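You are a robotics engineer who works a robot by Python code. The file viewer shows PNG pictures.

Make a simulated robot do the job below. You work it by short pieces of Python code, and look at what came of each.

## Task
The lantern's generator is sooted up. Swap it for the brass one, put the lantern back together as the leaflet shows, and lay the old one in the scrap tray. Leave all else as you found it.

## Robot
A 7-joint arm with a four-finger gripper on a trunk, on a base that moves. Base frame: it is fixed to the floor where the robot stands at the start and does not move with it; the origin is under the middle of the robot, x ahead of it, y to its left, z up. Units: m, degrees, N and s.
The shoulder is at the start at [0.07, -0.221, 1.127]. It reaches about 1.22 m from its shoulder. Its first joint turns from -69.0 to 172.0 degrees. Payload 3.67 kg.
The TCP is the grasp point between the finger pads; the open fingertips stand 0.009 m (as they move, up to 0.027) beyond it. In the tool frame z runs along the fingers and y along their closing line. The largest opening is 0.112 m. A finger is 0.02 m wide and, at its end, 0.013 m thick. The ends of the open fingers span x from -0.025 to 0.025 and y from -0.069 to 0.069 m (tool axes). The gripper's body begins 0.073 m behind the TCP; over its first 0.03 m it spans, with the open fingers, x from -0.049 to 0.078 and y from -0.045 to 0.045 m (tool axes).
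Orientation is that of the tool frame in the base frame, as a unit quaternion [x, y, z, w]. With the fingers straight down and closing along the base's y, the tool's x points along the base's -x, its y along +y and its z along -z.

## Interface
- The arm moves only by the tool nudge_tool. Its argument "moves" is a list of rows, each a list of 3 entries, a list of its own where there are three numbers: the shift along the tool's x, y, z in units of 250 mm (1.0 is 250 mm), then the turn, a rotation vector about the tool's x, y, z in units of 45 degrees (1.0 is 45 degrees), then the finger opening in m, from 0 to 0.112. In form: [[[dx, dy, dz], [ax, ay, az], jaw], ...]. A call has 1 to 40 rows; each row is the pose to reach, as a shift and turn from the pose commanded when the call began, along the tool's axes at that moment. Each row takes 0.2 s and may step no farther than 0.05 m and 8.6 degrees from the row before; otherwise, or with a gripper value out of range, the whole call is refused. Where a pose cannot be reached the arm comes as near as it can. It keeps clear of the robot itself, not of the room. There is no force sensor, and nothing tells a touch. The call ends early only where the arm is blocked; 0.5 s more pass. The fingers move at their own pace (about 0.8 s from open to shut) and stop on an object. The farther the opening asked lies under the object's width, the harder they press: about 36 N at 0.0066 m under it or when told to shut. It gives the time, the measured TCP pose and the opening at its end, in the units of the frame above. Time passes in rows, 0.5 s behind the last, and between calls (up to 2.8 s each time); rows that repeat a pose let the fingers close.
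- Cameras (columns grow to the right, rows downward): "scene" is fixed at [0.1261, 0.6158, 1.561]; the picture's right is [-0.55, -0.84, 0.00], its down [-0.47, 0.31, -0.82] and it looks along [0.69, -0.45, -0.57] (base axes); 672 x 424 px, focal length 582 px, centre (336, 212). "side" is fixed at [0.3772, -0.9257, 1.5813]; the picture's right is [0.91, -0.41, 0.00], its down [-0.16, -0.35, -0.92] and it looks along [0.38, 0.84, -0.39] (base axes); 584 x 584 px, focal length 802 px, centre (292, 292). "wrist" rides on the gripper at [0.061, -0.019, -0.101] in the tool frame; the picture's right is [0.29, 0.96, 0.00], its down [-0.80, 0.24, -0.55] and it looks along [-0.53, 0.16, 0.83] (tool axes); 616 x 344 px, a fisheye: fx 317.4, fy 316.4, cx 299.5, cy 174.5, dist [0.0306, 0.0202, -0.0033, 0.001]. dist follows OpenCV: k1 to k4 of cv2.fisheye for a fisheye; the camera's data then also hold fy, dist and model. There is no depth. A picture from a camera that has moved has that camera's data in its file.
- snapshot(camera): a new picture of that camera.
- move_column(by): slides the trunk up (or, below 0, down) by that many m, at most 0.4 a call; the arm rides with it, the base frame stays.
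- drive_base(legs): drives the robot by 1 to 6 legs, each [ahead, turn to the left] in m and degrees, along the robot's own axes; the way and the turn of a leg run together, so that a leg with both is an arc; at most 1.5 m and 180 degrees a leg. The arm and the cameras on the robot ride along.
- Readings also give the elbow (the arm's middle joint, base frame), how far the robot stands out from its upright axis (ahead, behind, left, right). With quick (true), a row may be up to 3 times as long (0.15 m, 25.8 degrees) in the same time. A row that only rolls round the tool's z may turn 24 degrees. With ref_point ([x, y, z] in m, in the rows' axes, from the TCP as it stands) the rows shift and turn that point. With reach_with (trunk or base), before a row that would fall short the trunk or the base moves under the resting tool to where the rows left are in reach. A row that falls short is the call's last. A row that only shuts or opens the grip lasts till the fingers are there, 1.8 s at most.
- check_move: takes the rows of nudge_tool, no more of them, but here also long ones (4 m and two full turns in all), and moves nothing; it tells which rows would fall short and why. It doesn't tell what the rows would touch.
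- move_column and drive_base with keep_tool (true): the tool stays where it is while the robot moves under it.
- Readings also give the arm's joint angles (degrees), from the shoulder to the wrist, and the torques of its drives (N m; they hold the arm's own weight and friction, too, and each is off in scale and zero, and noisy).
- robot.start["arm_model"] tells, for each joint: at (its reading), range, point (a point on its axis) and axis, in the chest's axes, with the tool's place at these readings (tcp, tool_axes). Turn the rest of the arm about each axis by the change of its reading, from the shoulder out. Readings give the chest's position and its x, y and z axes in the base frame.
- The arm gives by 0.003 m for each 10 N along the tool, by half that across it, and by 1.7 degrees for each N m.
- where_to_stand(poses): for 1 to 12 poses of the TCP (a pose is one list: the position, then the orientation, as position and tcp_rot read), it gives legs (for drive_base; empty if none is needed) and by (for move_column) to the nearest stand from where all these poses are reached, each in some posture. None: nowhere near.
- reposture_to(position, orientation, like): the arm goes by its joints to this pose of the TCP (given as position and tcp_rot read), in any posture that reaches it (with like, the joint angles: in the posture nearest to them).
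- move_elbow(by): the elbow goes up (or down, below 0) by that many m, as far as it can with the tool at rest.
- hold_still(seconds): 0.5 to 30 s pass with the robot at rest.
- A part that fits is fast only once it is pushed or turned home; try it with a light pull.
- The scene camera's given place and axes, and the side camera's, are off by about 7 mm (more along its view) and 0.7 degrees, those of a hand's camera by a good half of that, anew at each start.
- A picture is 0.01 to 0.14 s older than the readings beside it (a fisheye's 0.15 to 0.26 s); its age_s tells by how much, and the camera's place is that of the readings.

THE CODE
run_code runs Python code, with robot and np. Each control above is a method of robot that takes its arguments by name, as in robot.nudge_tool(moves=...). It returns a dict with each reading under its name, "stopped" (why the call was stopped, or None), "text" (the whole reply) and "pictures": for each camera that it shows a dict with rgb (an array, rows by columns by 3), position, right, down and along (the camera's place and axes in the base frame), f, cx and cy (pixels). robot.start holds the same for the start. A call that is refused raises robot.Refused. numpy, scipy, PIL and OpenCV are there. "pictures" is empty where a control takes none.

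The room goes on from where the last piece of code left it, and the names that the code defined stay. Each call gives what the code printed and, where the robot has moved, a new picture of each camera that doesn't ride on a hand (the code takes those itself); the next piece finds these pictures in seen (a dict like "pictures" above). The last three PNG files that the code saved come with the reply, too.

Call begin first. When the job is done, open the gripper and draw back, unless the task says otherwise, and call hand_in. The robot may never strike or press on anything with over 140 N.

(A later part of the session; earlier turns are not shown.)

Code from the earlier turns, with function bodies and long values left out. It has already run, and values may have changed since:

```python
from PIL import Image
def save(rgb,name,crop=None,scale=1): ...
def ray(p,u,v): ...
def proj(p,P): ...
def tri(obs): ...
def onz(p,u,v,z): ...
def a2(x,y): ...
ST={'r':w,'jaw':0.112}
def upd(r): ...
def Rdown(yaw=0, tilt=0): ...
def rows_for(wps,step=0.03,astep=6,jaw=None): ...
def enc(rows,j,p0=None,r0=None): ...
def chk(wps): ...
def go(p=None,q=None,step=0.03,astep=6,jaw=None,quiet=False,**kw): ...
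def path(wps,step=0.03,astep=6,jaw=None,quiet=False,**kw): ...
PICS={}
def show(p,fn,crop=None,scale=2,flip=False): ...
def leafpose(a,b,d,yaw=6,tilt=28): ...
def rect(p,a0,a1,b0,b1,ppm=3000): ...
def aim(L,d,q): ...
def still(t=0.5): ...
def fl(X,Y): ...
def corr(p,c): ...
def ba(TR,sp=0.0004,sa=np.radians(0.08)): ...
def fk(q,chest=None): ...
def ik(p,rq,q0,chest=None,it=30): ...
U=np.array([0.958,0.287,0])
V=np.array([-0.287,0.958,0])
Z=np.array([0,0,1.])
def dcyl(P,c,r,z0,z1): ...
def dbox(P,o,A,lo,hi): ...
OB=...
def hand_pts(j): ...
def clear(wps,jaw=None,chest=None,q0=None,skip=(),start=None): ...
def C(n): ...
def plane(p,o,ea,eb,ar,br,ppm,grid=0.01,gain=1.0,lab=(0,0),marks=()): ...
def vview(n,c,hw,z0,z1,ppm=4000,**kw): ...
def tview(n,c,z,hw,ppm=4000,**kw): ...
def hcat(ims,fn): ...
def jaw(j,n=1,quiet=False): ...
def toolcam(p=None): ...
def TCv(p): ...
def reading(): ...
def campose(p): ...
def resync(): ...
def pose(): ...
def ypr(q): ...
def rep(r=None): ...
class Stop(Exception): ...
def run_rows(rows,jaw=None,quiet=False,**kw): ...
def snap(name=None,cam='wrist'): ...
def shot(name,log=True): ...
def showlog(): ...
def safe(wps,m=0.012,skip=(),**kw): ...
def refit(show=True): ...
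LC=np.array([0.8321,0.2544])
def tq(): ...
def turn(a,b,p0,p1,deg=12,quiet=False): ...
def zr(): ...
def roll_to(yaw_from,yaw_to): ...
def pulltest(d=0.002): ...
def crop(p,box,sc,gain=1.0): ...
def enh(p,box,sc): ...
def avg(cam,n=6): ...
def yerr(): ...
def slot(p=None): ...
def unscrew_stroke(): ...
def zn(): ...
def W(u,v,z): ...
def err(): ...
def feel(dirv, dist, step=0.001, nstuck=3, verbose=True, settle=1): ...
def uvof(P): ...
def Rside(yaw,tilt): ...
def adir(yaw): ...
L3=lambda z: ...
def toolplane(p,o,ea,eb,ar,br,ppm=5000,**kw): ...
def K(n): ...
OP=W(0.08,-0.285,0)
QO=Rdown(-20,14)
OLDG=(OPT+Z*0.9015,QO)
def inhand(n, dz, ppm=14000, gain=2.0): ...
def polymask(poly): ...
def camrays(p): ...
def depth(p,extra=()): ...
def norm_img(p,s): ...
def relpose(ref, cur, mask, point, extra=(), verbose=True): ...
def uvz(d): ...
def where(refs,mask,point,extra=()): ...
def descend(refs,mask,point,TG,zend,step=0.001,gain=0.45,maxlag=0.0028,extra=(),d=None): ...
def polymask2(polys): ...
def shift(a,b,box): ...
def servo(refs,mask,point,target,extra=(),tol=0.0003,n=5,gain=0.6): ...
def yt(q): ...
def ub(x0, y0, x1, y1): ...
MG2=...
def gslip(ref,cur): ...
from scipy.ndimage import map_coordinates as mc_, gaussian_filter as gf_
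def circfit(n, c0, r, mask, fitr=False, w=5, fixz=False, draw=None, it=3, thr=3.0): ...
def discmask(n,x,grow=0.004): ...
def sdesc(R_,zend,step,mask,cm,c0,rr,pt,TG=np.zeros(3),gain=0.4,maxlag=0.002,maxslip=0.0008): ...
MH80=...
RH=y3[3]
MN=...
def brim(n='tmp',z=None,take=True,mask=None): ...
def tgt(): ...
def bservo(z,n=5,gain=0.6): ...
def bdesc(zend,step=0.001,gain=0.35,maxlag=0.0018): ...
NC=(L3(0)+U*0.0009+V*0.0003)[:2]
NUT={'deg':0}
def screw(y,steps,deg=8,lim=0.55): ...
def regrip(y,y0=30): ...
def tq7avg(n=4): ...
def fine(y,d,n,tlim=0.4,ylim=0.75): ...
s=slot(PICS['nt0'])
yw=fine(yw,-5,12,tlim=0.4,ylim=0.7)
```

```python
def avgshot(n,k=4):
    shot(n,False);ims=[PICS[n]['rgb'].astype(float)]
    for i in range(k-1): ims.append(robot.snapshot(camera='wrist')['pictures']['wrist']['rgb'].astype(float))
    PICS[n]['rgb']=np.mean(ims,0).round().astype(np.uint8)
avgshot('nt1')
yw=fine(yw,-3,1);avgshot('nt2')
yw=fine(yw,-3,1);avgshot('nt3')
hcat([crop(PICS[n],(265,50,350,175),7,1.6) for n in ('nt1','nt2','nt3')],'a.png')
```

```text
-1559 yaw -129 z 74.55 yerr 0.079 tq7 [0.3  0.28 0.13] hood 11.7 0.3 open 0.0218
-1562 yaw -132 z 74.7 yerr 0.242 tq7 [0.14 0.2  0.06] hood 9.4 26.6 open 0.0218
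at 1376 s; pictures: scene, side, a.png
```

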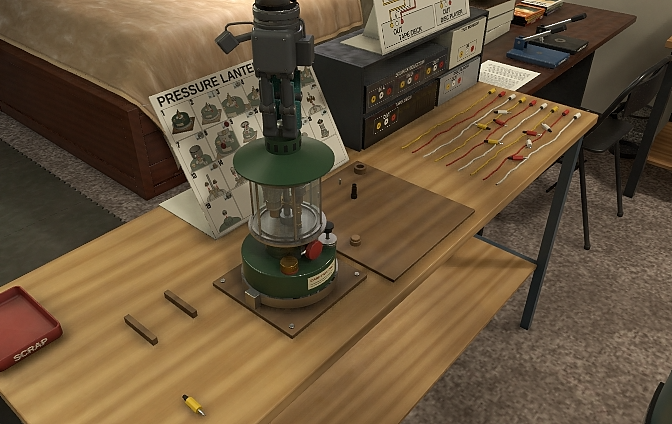

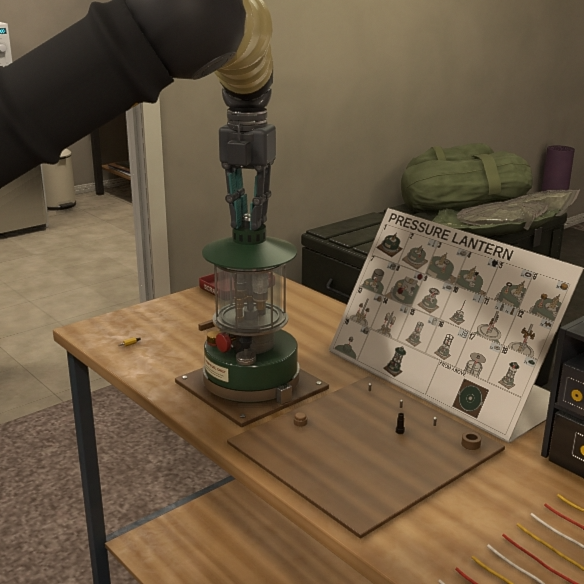

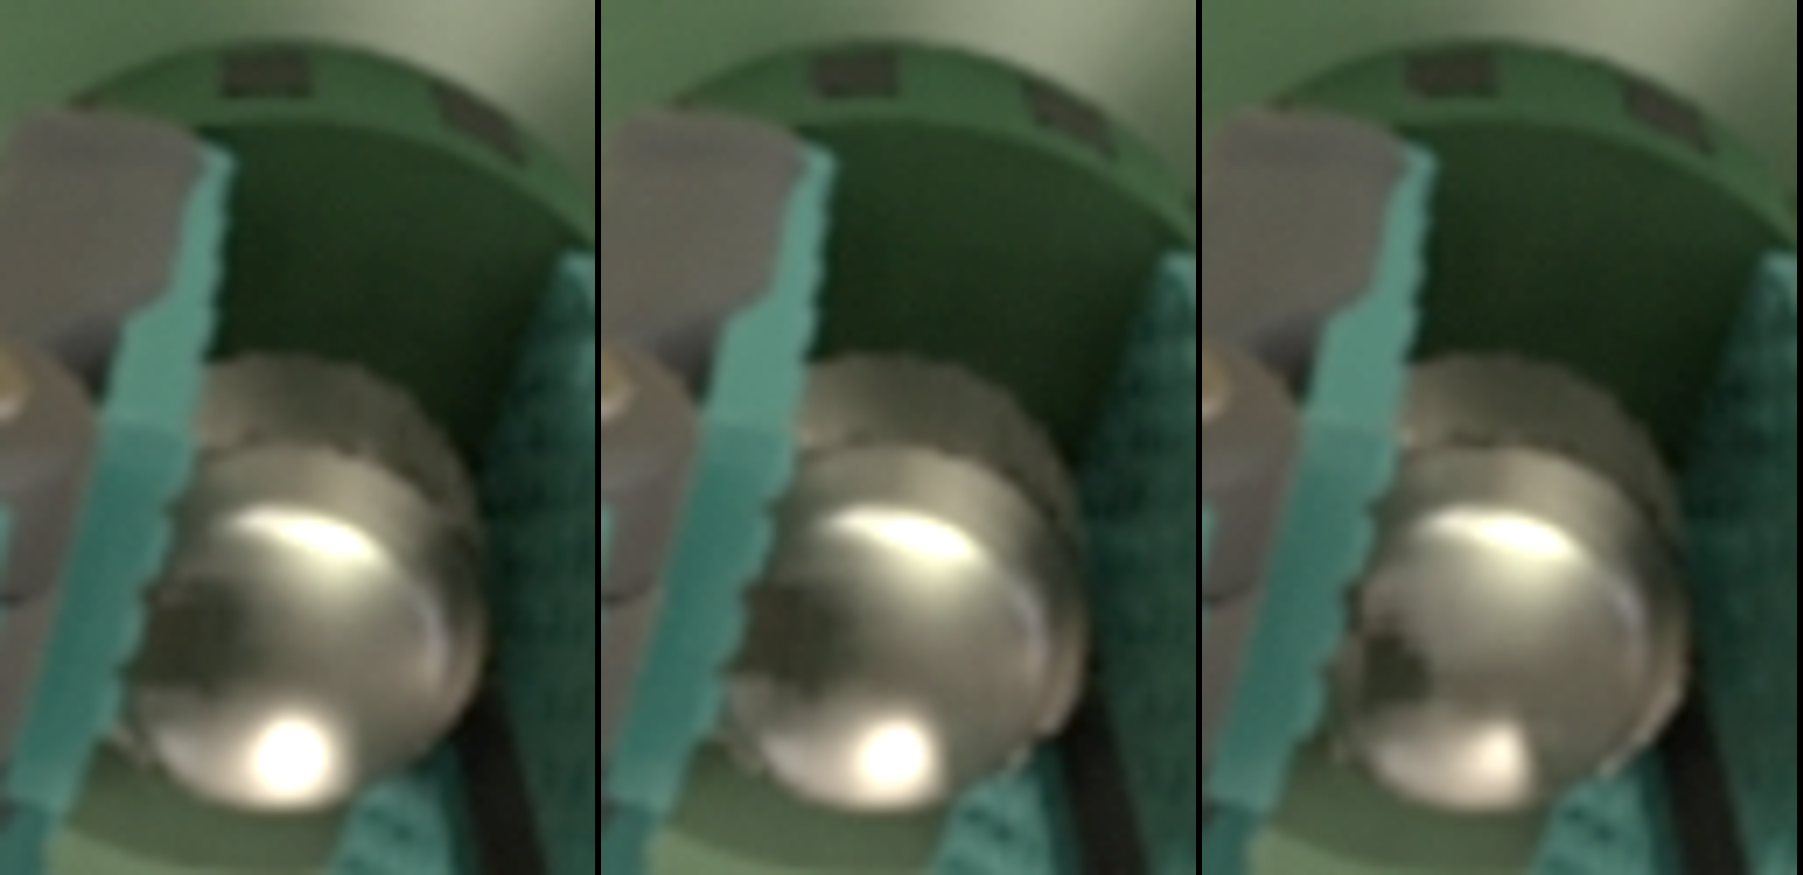

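```python
def unwrap(n,z,r0=0.009,r1=0.015,c=(0.0003,0.0002),a0=-70,a1=25):
    a=K(n);t,q=PICS[n]['cmd'];th=np.radians(np.arange(a0,a1,0.25));rr=np.arange(r0,r1,0.00005)
    P=np.stack([c[0]+rr[:,None]*np.cos(th)[None],c[1]+rr[:,None]*np.sin(th)[None],z+0*rr[:,None]*th[None]],-1)
    uv=proj(a,t+q.apply(P.reshape(-1,3))).reshape(P.shape[:2]+(2,))
    im=np.stack([mc_(PICS[n]['rgb'][...,i].astype(float),[uv[...,1],uv[...,0]],order=3) for i in range(3)],-1)
    return im
ims=[]
for n in ('nt1','nt2','nt3'):
    u=unwrap(n,0.030,0.004,0.016,a0=-20,a1=90);g=u[...,0]
    g=g-gf_(g,(0,25));ims.append(np.clip(128+g*25,0,255).astype(np.uint8))
Image.fromarray(np.vstack(ims)).resize((1320,1080)).save('a.png')
```

```text
at 1376 s; pictures: a.png
```

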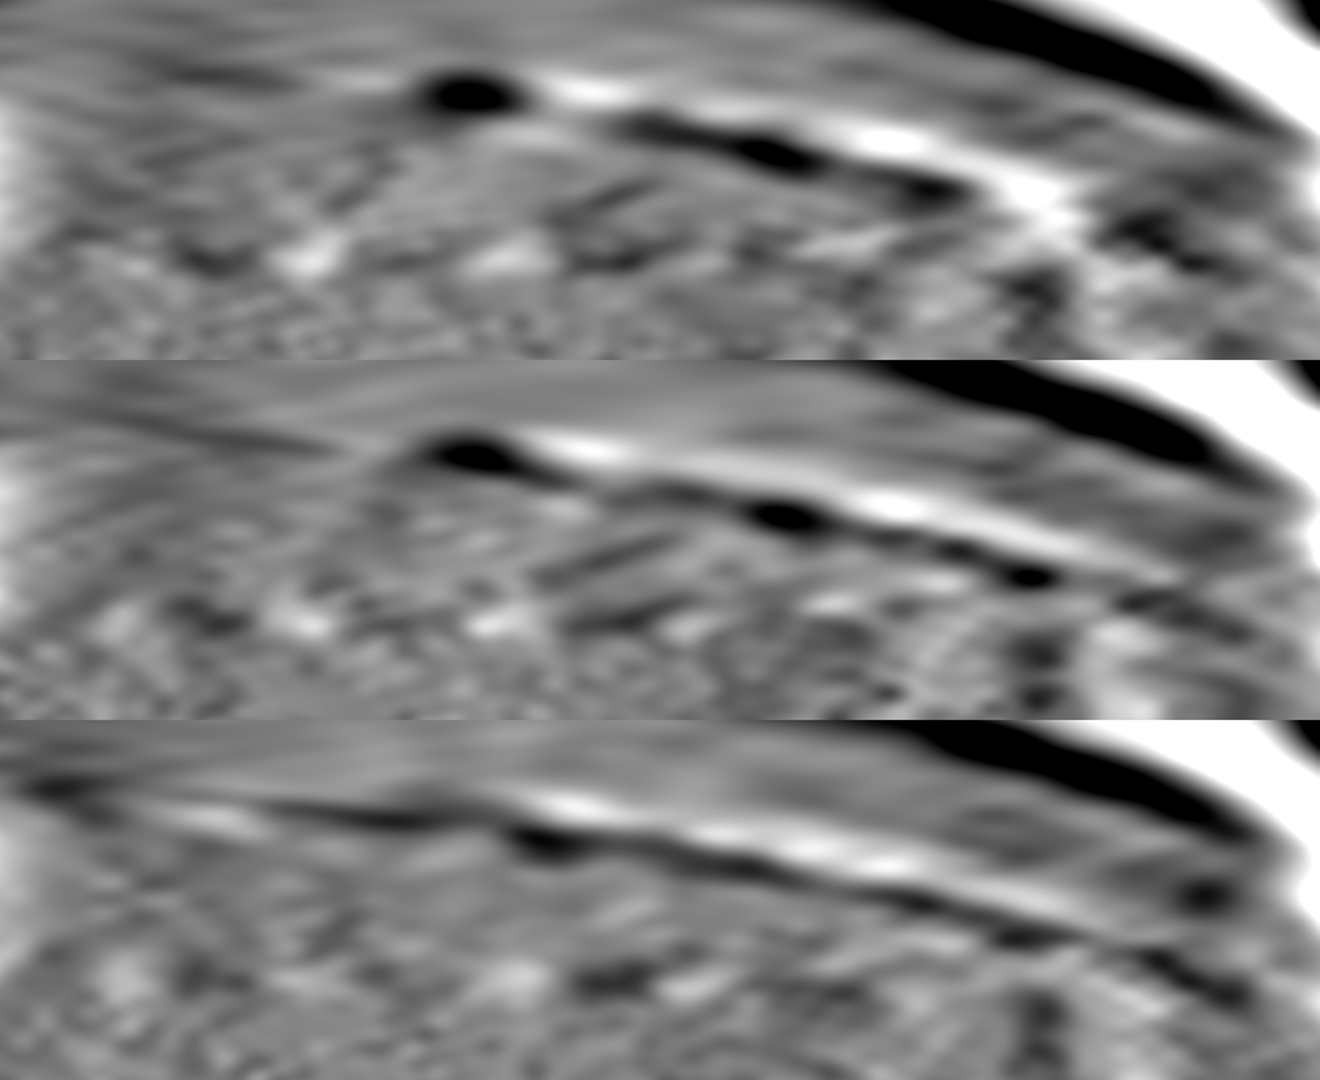

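```python
Sa=avg('scene');Da=avg('side')
yw=fine(yw,-5,4)
Sb=avg('scene');Db=avg('side')
def dimg(a,b,box,sc):
    d=np.abs(a['rgb'].astype(float)-b['rgb'].astype(float)*(a['rgb'].mean()/b['rgb'].mean()));im=Image.fromarray(np.clip(d*12,0,255).astype(np.uint8)).crop(box);return im.resize((im.width*sc,im.height*sc),Image.BICUBIC)
bx=(245,135,325,250)
hcat([crop(Sa,bx,7,1.3),crop(Sb,bx,7,1.3),dimg(Sa,Sb,bx,7)],'a.png')
bx=(210,220,290,335)
hcat([crop(Da,bx,7,1.3),crop(Db,bx,7,1.3),dimg(Da,Db,bx,7)],'b.png')
```

```text
-1567 yaw -137 z 74.53 yerr 0.187 tq7 [0.3  0.27 0.24] hood 5.1 20.9 open 0.0218
-1572 yaw -142 z 74.53 yerr 0.225 tq7 [ 0.31  0.37 -0.06] hood 3.6 12.4 open 0.0218
-1577 yaw -147 z 74.54 yerr 0.251 tq7 [0.39 0.2  0.16] hood 29.1 6.9 open 0.0218
-1582 yaw -152 z 74.5 yerr 0.206 tq7 [0.34 0.02 0.14] hood 26.5 29.5 open 0.0218
at 1386 s; pictures: scene, side, a.png, b.png
```

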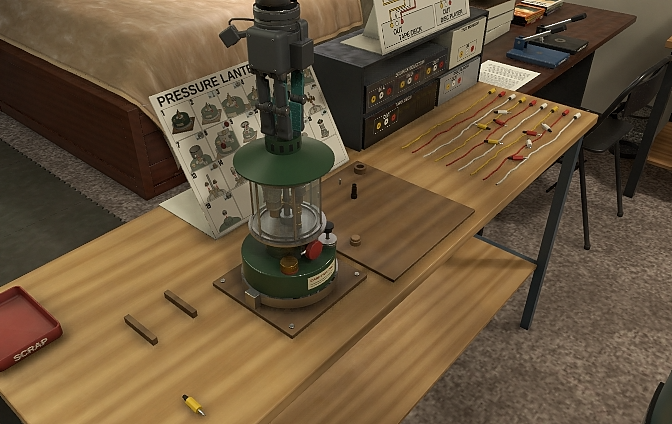

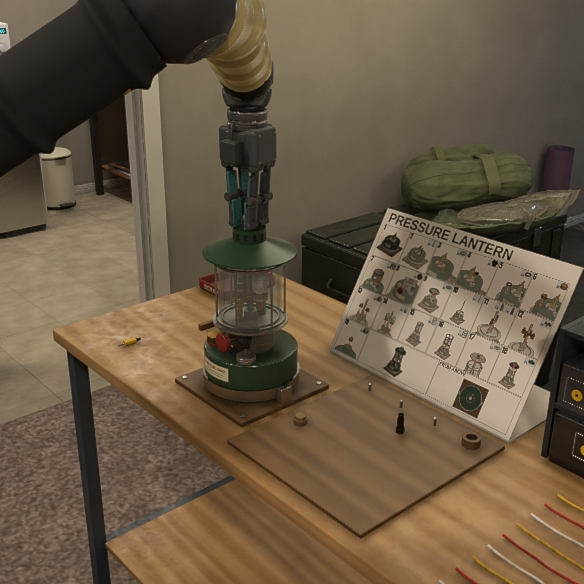

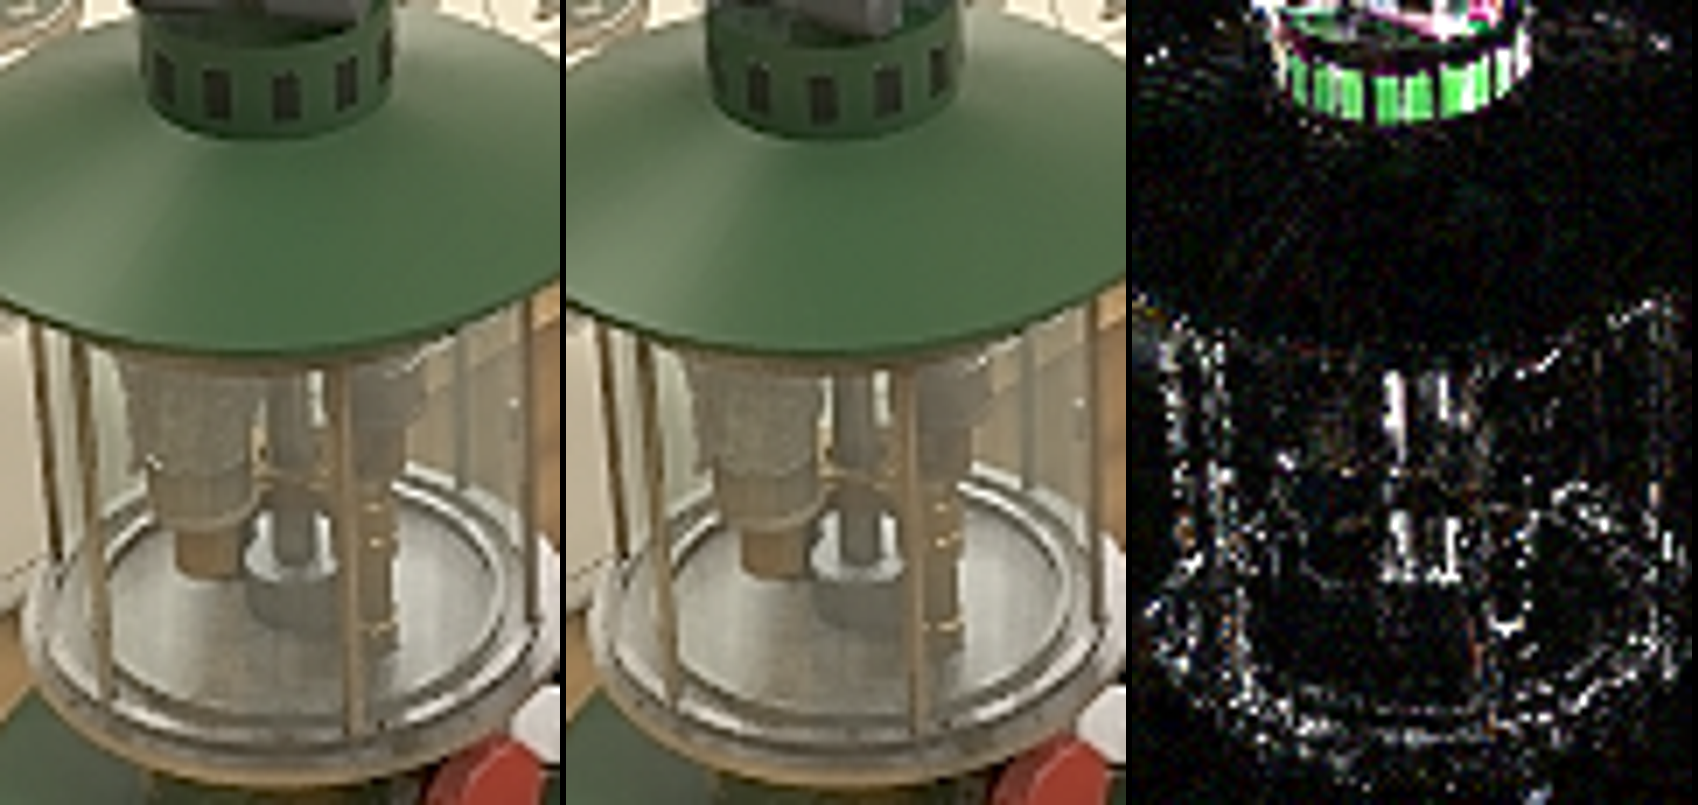

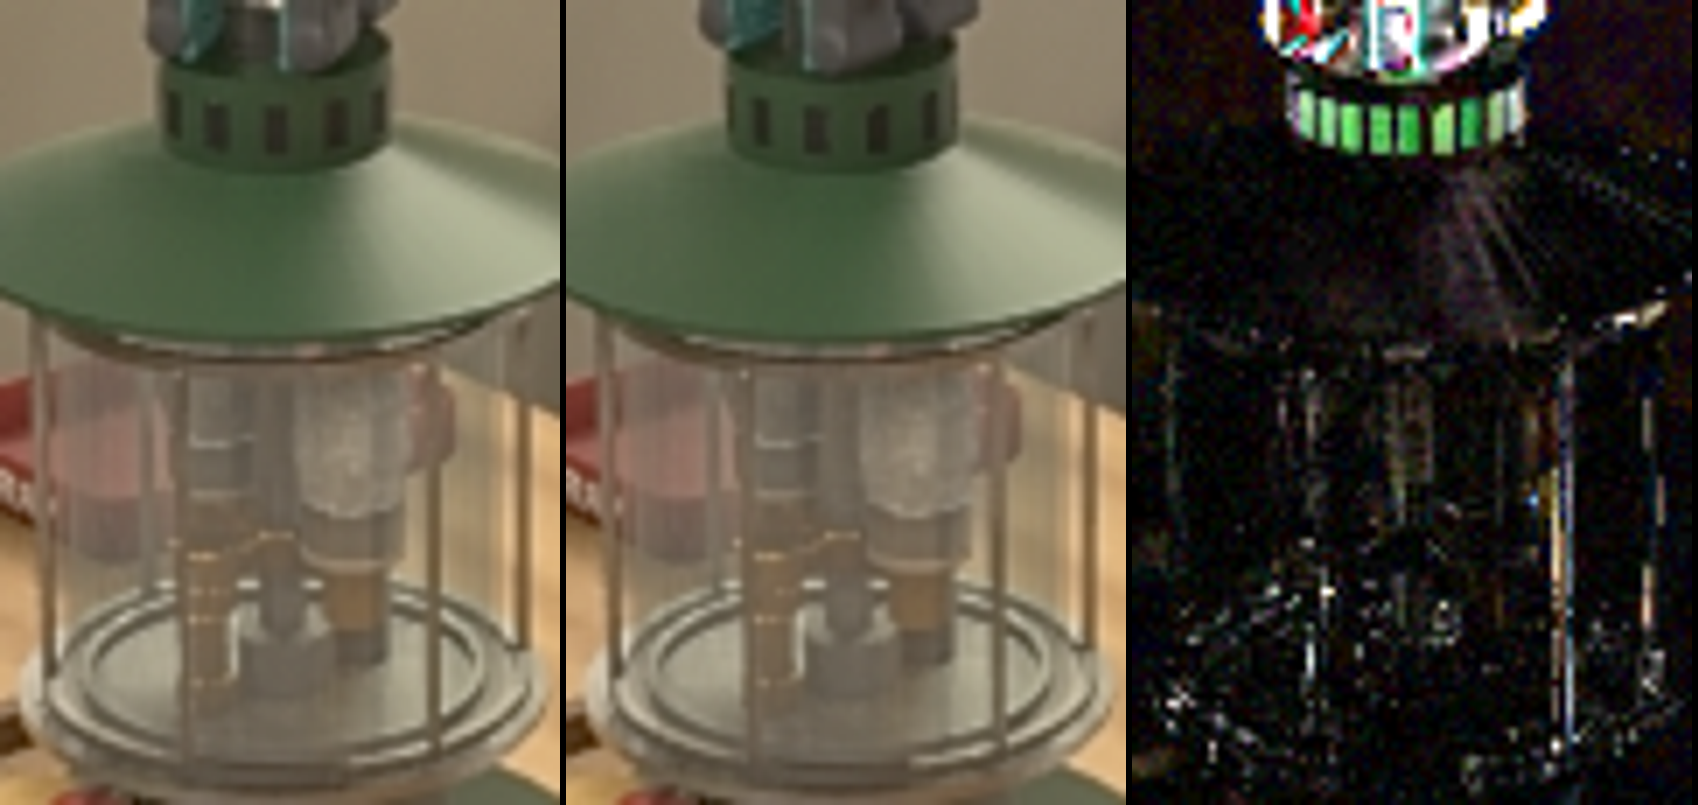

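```python
p=pose()[0].copy();print(tq7avg(2))
MNB=MN&discmask('nt3',np.array([0,0,0.0745,RH]))
shot('nt4',False)
go(p+Z*0.0035,quiet=True);shot('nt5',False);x=relpose('nt4','nt5',MNB,L3(1.17));rep()
go(p,quiet=True)
jaw(0.03,2);jaw(0.08,2)
roll_to(yw,-117.5)
c=brim('nt6',mask=MN&MH80);c13=brim('n13',take=False,mask=MN&MH80);print(c*1e3,c13*1e3)
go(pose()[0]+0.8*pose()[1].apply(c-c13),quiet=True)
avgshot('nt6');c=brim('nt6',take=False,mask=MN&MH80);print(c*1e3)
print('nut',shift('n13','nt6',(272,95,340,170)))
hcat([crop(PICS[n],(235,45,375,185),6,1.5) for n in ('nt6','n13')],'a.png')
```

```text
[-0.1   0.21]
rel uvz mm [ 0.08 -0.02 -0.01] rot uvz deg [-0.01  0.04  0.01] res 0.0033
t 1388.2 cmd [0.8329 0.2549 1.1962] [-152.    0.    0.] err mm [-1.1 -0.9 -3.9] deg [0.   0.   0.13] open 0.0218 q [131  33  47  96 123  72  36] 
t 1389.7 cmd [0.8329 0.2549 1.1927] [-152.    0.    0.] err mm [-1.6 -0.6 -0.8] deg [ 0.    0.   -0.34] open 0.0295 q [131  33  47  96 123  72  37] 
t 1390.7 cmd [0.8329 0.2549 1.1927] [-152.    0.    0.] err mm [-1.7 -0.8 -0.5] deg [ 0.11  0.03 -0.34] open 0.0801 q [131  33  47  96 123  72  37] 
[ 0.6058  1.5718 75.1592] [ 0.0519 -0.3901 75.0532]
[-0.1873 -0.0481 74.8778]
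nut (-0.4, 1.59, 0.91)
at 1393 s; pictures: scene, side, a.png
```

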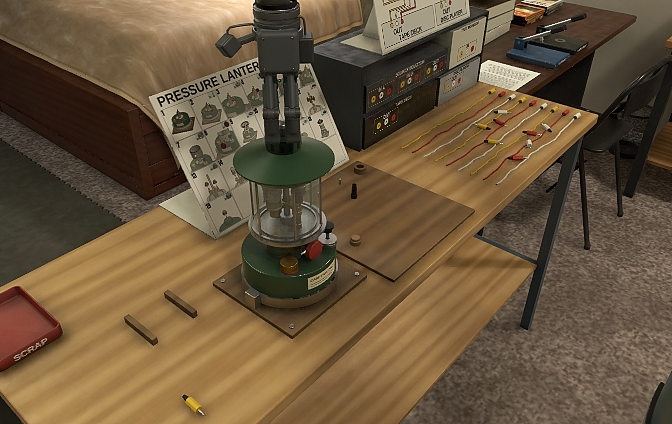

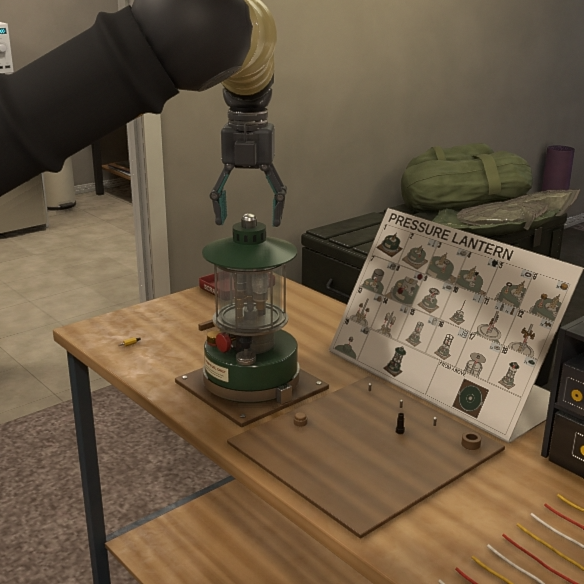

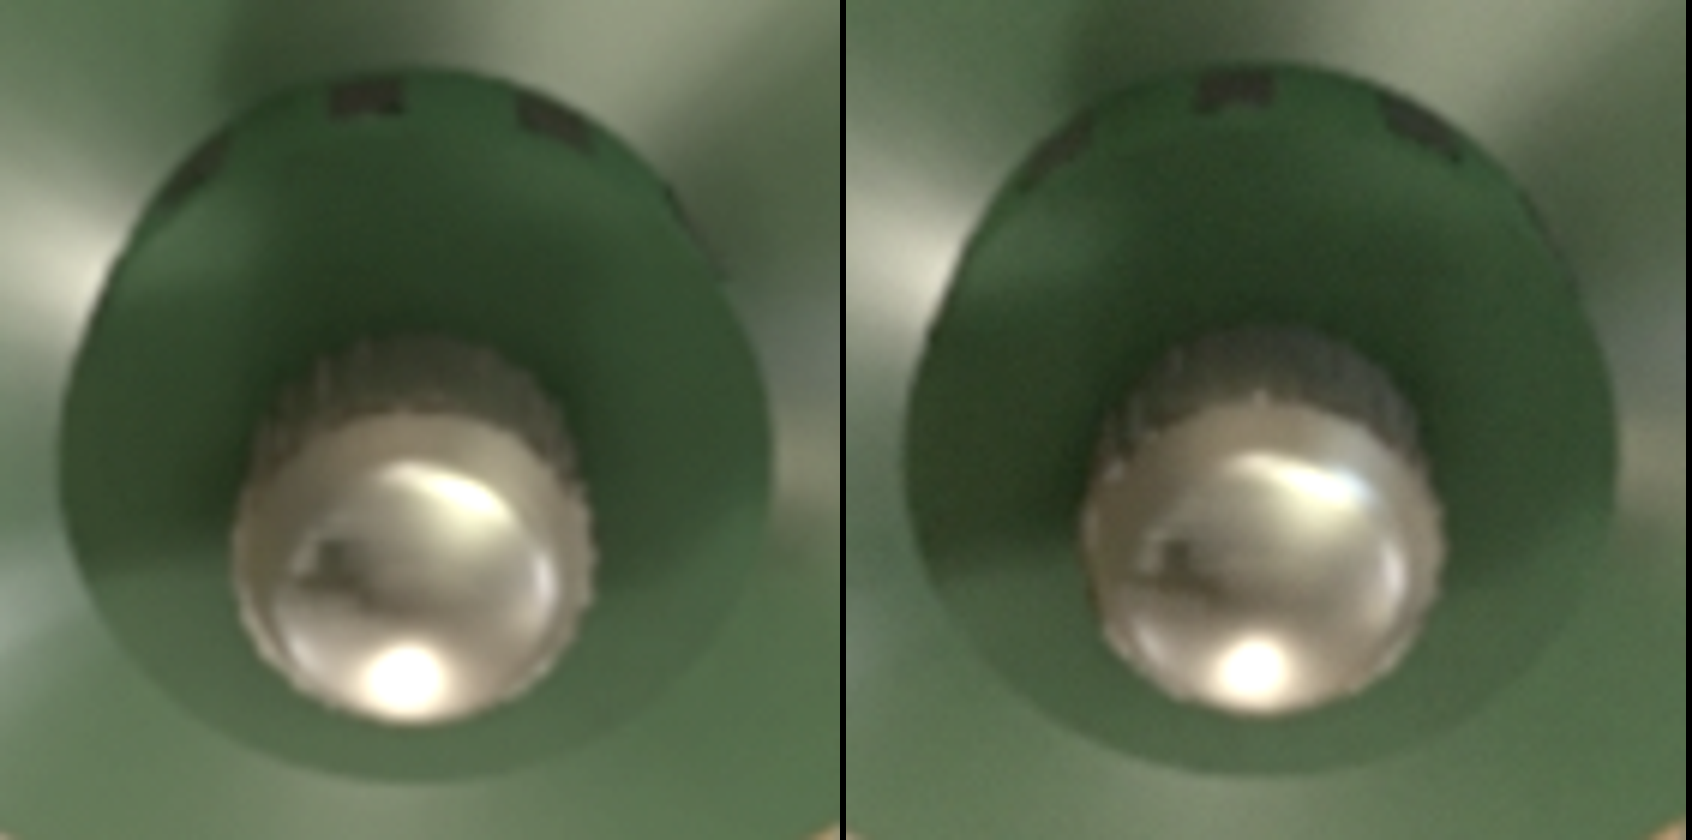

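```python
go(pose()[0]+Z*0.06,step=0.015)
OB['top']=lambda P:np.minimum.reduce([dcyl(P,LC,0.013,1.1,1.186),dcyl(P,LC,0.028,1.12,1.164),dcyl(P,LC,0.080,1.115,1.128),dcyl(P,LC,0.055,1.115,1.138)])
QT=Rside(35,45)
for uu,vv,zz in [(0.25,0.37,1.02),(0.29,0.385,0.905),(0.27,0.385,0.905)]:
    print(uu,vv,zz,robot.where_to_stand(poses=[list(W(uu,vv,zz))+list(QT.as_quat())])['text'][:300])
wps=[(W(-0.03,0.12,1.25),Rside(50,15)),(W(0.10,0.28,1.15),QT),(W(0.2,0.34,1.03),QT)]
clear(wps);chk(wps)
```

```text
t 1394.7 cmd [0.8345 0.2546 1.2526] [-117.5    0.     0. ] err mm [-3.8  1.3  0.1] deg [-0.06  0.1  -0.24] open 0.0801 q [131  35  54  94 122  80   3] 
0.25 0.37 1.02 legs: [[0.0, 45.0], [0.1061, 0.0], [0.0, -45.0]]
by: 0.0
0.29 0.385 0.905 legs: [[0.0, 26.6], [0.1677, 0.0], [0.0, -26.6]]
by: 0.0
0.27 0.385 0.905 legs: [[0.0, 26.6], [0.1677, 0.0], [0.0, -26.6]]
by: 0.0
clear {'hand:top': 0.045} ikerr 0.0 q [111.   0.  43.  74.  74.  30.  80.] elbow [0.64 0.16 1.43]
every row is in reach
at 1395 s; pictures: scene, side
```

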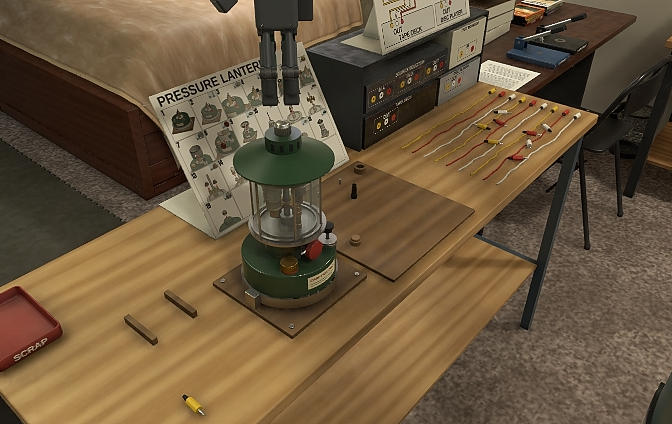

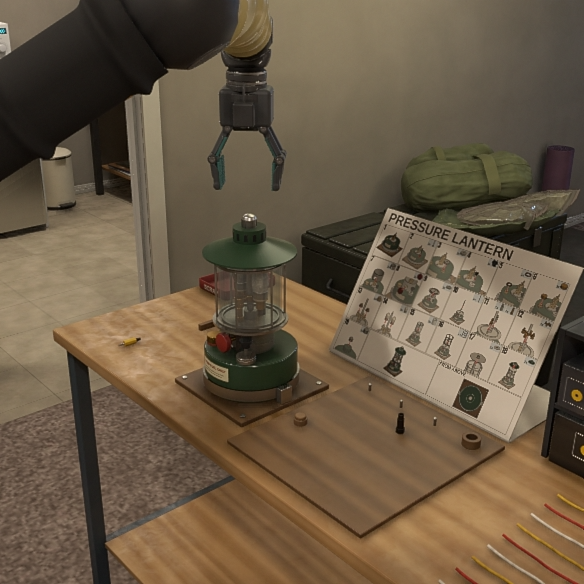

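```python
safe(wps,m=0.02)
shot('tr0')
for uu,vv in [(0.27,0.385),(0.29,0.385),(0.31,0.385)]:
    w=[(W(uu,vv,0.97),QT),(W(uu,vv,0.905),QT)];clear(w);chk(w)
show(PICS['tr0'],'a.png')
ims=[plane(C('tr0'),L3(z),-V,U,(-0.48,-0.28),(0.17,0.43),3000,grid=0.02) for z in (0.864,0.885)]
hcat(ims,'b.png')
```

```text
clear {'hand:top': 0.045} ikerr 0.0 q [111.   0.  43.  74.  74.  30.  80.] elbow [0.64 0.16 1.43]
t 1399.6 cmd [0.9261 0.6375 1.03  ] [-145.   45.    0.] err mm [ 1.7 -1.7 -2.1] deg [-0.19  0.04  0.09] open 0.0801 q [111   1  45  74  73  31  79] 
clear {'hand:table': 0.011} ikerr 0.0 q [94. -8. 45. 47. 81. 28. 64.] elbow [0.63 0.24 1.27]
every row is in reach
clear {'hand:table': 0.011} ikerr 0.0 q [91. -9. 47. 41. 86. 28. 55.] elbow [0.63 0.25 1.25]
every row is in reach
clear {'hand:table': 0.011} ikerr 0.0001 q [ 88. -10.  50.  33.  91.  29.  45.] elbow [0.62 0.26 1.22]
every row is in reach
at 1400 s; pictures: scene, side, a.png, b.png
```

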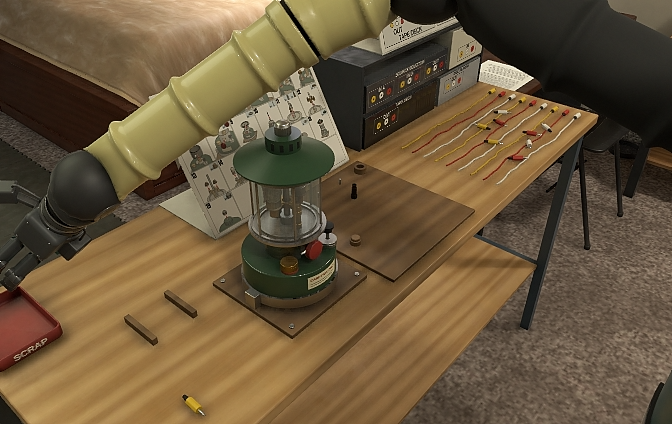

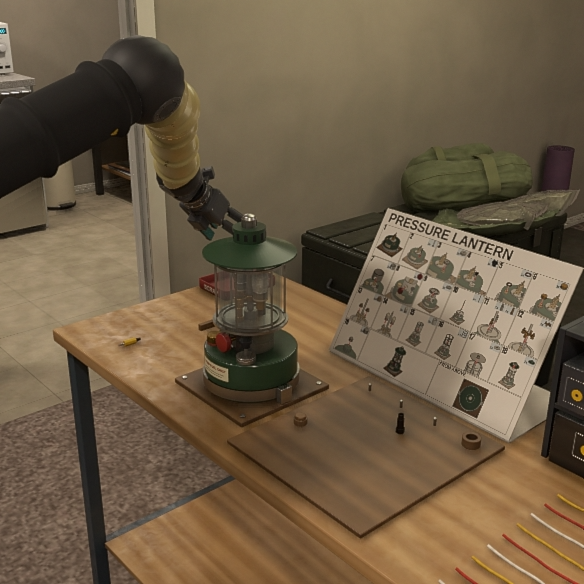

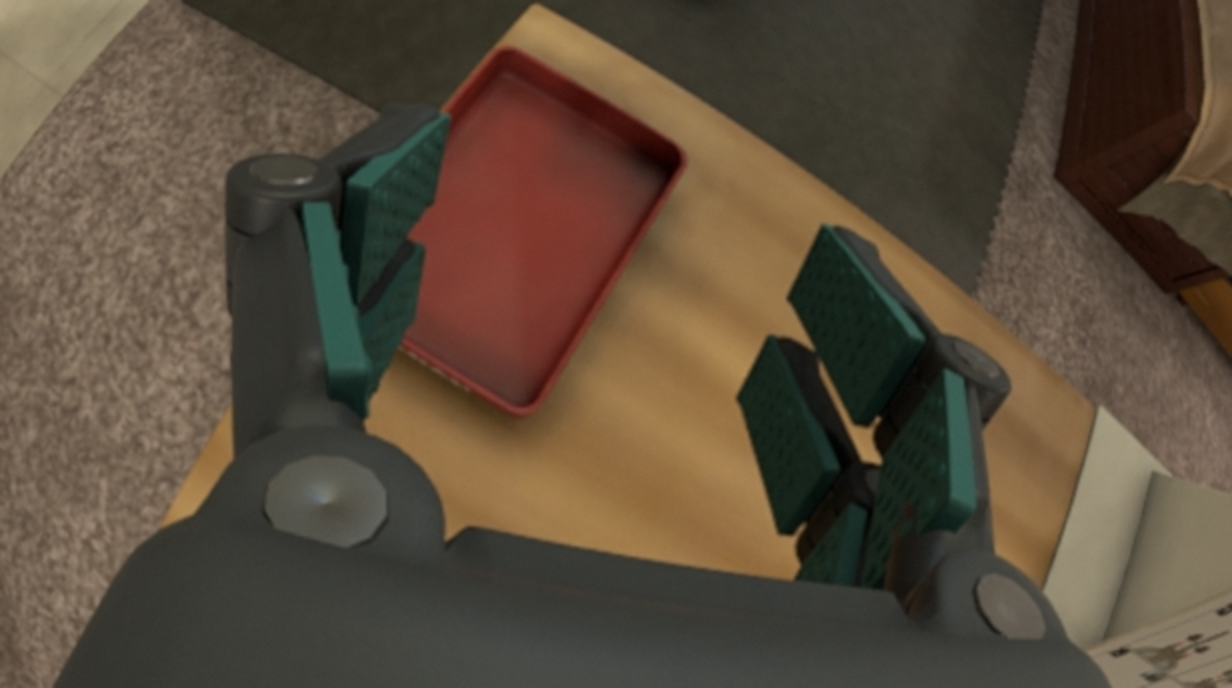

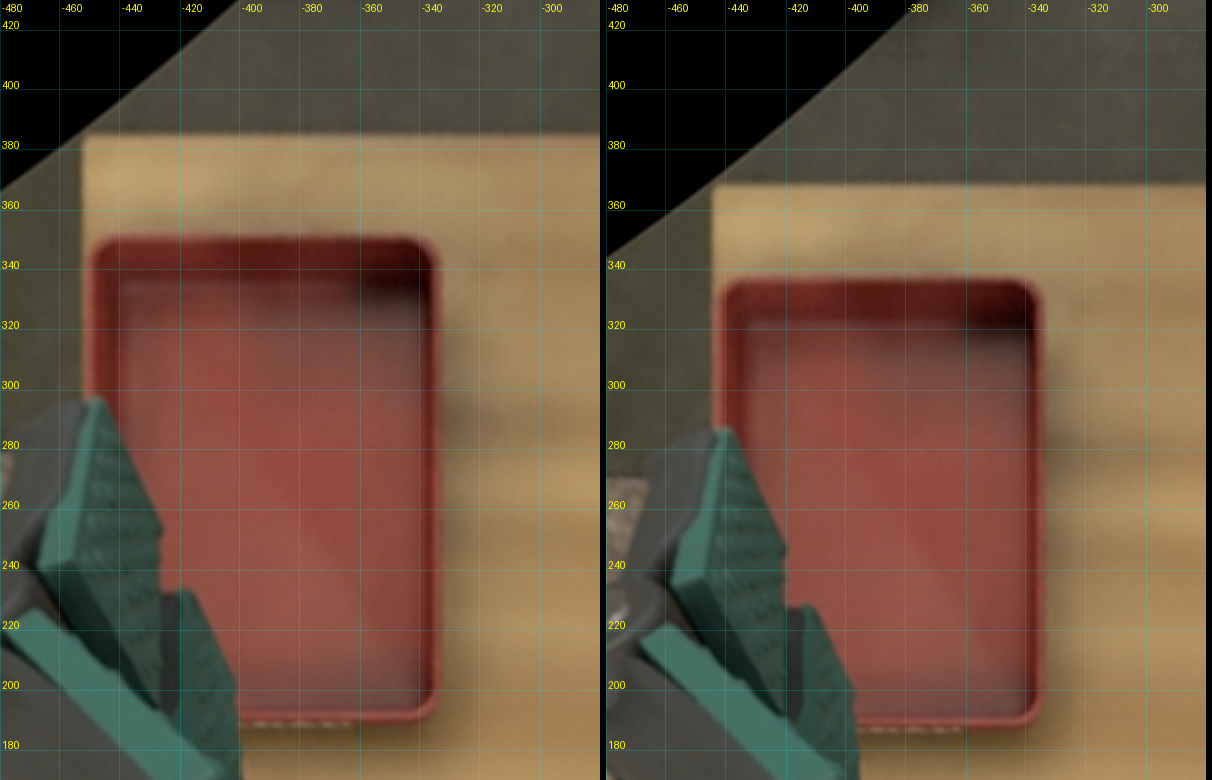

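```python
for n in ['op1','op2','op3','op4']: print(n,uvz(PICS[n]['cmd'][0]-L3(0)),yt(PICS[n]['cmd'][1]),PICS[n]['open'])
print(uvz(OLDG[0]-L3(0)))
OB['tray']=lambda P:dbox(P,W(0.188,0.334,0.861),[U,V,Z],[0,0,0],[0.149,0.107,0.025])
pO=PICS['op4']['cmd'][0]
wps=[(W(0.10,0.28,1.17),QT),(W(-0.03,0.12,1.27),Rside(50,15)),(W(-0.03,-0.08,1.27),Rdown(-80)),(W(0.0,-0.25,1.15),Rdown(-30,10)),(np.r_[pO[:2]-0.02*U[:2],1.02],QO),(pO,QO)]
jaw(0.024,1)
clear(wps);chk(wps)
hcat([crop(PICS[n],(170,0,470,260),2) for n in ('op2','op3','op4')],'a.png')
```

```text
op1 [  63.97 -273.09  899.  ] (array([ 0.227, -0.083, -0.97 ]), array([-0.912,  0.332, -0.242])) 0.0117
op2 [  63.97 -273.09  901.2 ] (array([ 0.227, -0.083, -0.97 ]), array([-0.912,  0.332, -0.242])) 0.0237
op3 [  63.97 -273.09  913.5 ] (array([ 0.227, -0.083, -0.97 ]), array([-0.912,  0.332, -0.242])) 0.0237
op4 [  63.97 -273.09  960.  ] (array([ 0.227, -0.083, -0.97 ]), array([-0.912,  0.332, -0.242])) 0.0237
[  63.97 -273.09  901.5 ]
t 1401.7 cmd [0.9261 0.6375 1.03  ] [-145.   45.    0.] err mm [ 0.7 -1.4 -2.3] deg [-0.19  0.04  0.09] open 0.0241 q [111   1  45  74  73  31  79] 
clear {'hand:oldT': 0.037} ikerr 0.0 q [ 111.   54.   49.   92.   87.   63. -102.] elbow [ 0.62 -0.29  1.36]
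every row is in reach
at 1402 s; pictures: scene, side, a.png
```

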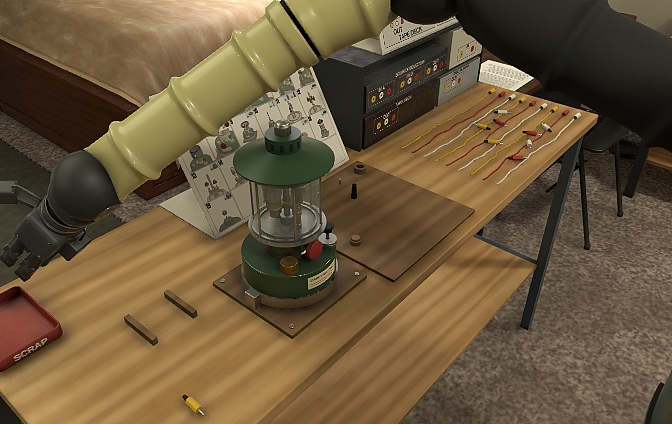

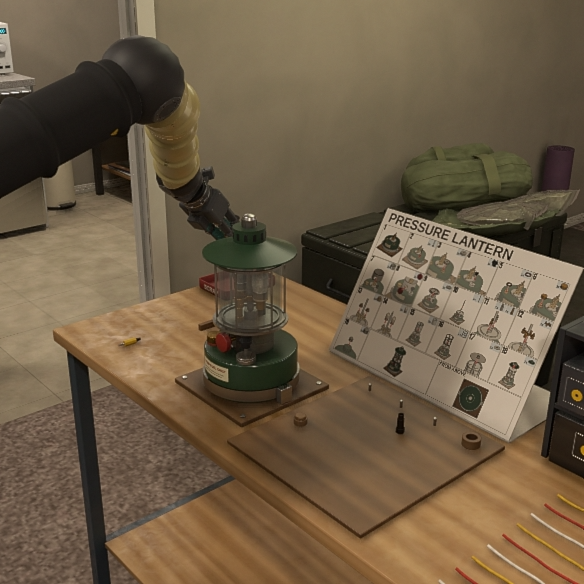

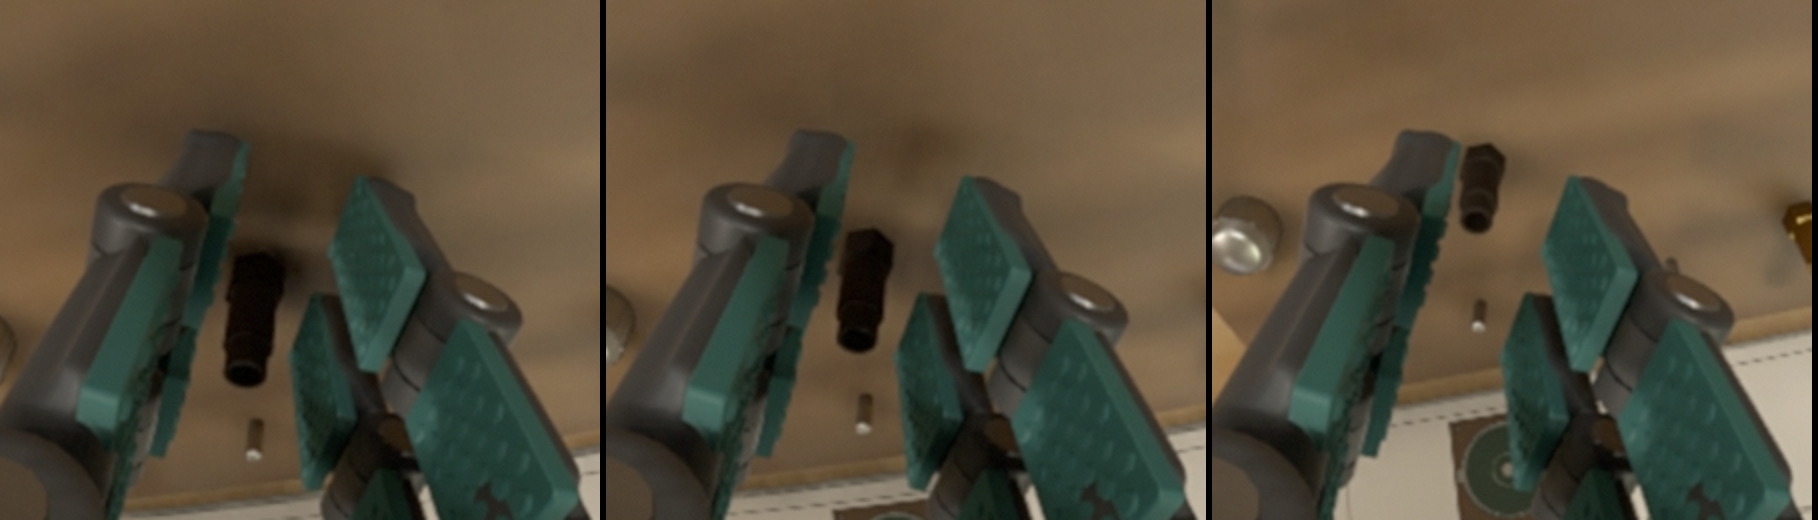

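```python
safe(wps,m=0.02)
shot('og0')
OPt=np.r_[OP[:2],0.885]
x=relpose('op4','og0',MG2,OPt)
print('gen',shift('op4','og0',(288,66,322,122)))
go(pose()[0]-0.8*x[:3]-Z*0.0465,step=0.008)
shot('og1')
x=relpose('op3','og1',MG2,OPt)
print('gen',shift('op3','og1',(283,108,322,182)))
hcat([crop(PICS[n],(220,50,400,230),4) for n in ('og1','op3')],'a.png')
```

```text
clear {'hand:oldT': 0.037} ikerr 0.0 q [ 111.   54.   49.   92.   87.   63. -102.] elbow [ 0.62 -0.29  1.36]
t 1411.6 cmd [0.9717 0.0112 0.96  ] [-20. -14.  -0.] err mm [-0.8 -0.3  0.5] deg [-0.33 -0.06 -0.12] open 0.0241 q [ 112   53   48   92   88   62 -102] 
rel uvz mm [-1.24 -0.12 -1.09] rot uvz deg [-0.17  0.02 -0.36] res 0.0076
gen (0.71, 2.6, 0.96)
t 1413.8 cmd [0.9727 0.0115 0.9144] [-20. -14.  -0.] err mm [-1.5 -0.6 -0.1] deg [-0.33 -0.06 -0.12] open 0.0241 q [ 108   52   48   91   86   59 -101] 
rel uvz mm [-1.04  0.04 -0.43] rot uvz deg [-0.19 -0.   -0.37] res 0.0082
gen (0.57, 2.03, 0.96)
at 1414 s; pictures: scene, side, a.png
```

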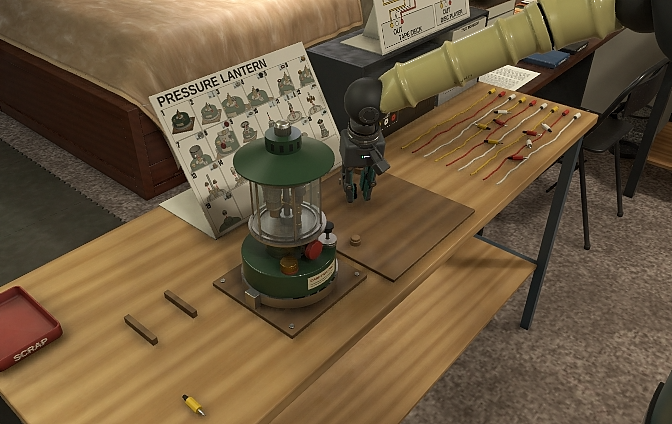

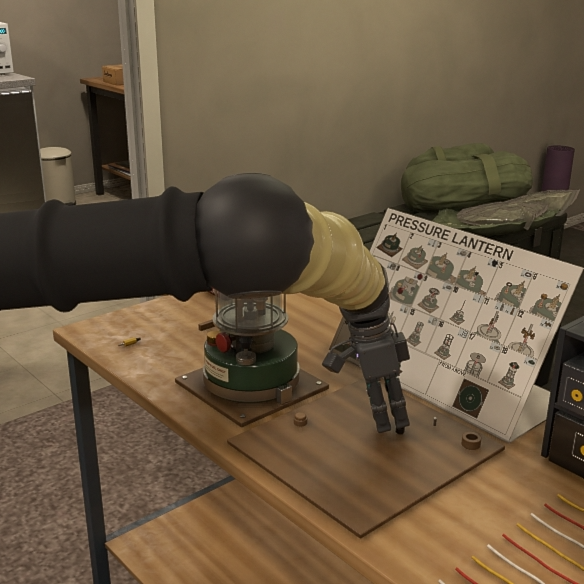

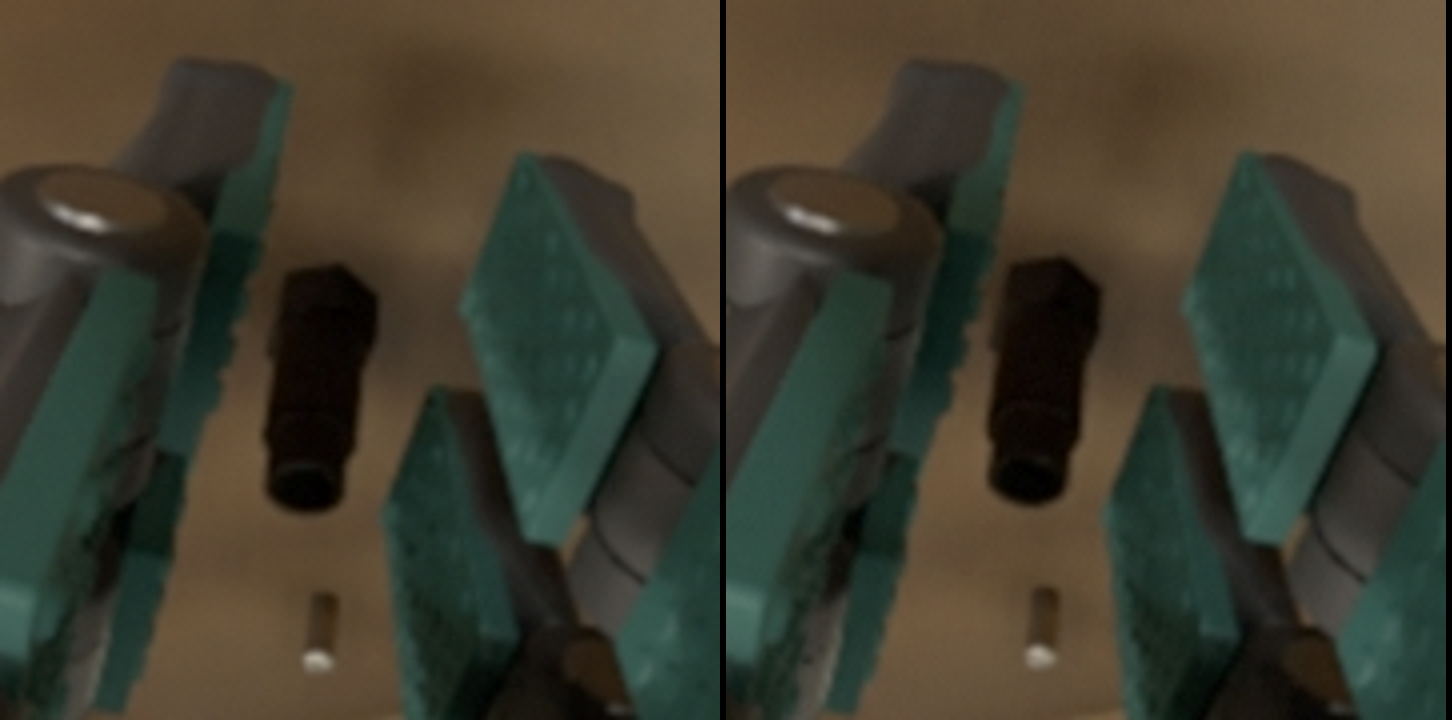

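```python
go(pose()[0]-0.8*x[:3]-Z*0.012,step=0.004)
shot('og2');x=relpose('op2','og2',MG2,OPt);print('gen',shift('op2','og2',(280,120,318,198)))
for j in (0.017,0.012,0.0): jaw(j,2)
go(pose()[0]+Z*0.02,step=0.005)
shot('og3')
hcat([crop(PICS[n],(220,60,400,240),4,1.5) for n in ('og3','op1')],'a.png')
```

```text
t 1415.5 cmd [0.9735 0.0118 0.9027] [-20. -14.  -0.] err mm [-1.4 -0.9  0.6] deg [-0.33 -0.06 -0.12] open 0.0241 q [ 107   52   48   90   85   58 -100] 
rel uvz mm [-1.6  -0.59 -0.46] rot uvz deg [-0.18 -0.01 -0.35] res 0.0092
gen (2.14, 2.6, 0.95)
t 1416.9 cmd [0.9735 0.0118 0.9027] [-20. -14.  -0.] err mm [-1.8 -0.8  1. ] deg [-0.31  0.05 -0.12] open 0.0165 q [ 107   52   48   91   85   58 -100] 
t 1417.6 cmd [0.9735 0.0118 0.9027] [-20. -14.  -0.] err mm [-0.6 -1.5 -0. ] deg [-0.2   0.03 -0.11] open 0.0115 q [ 107   52   48   90   86   58 -100] 
t 1419.1 cmd [0.9735 0.0118 0.9027] [-20. -14.  -0.] err mm [-2.1 -1.6 -0.3] deg [-0.2   0.03 -0.11] open 0.0115 q [ 107   52   48   91   86   58 -100] 
t 1420.5 cmd [0.9735 0.0118 0.9227] [-20. -14.  -0.] err mm [-2.3 -0.3  0.6] deg [-0.2   0.03 -0.11] open 0.0115 q [ 108   53   48   91   86   60 -101]
at 1421 s; pictures: scene, side, a.png
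```

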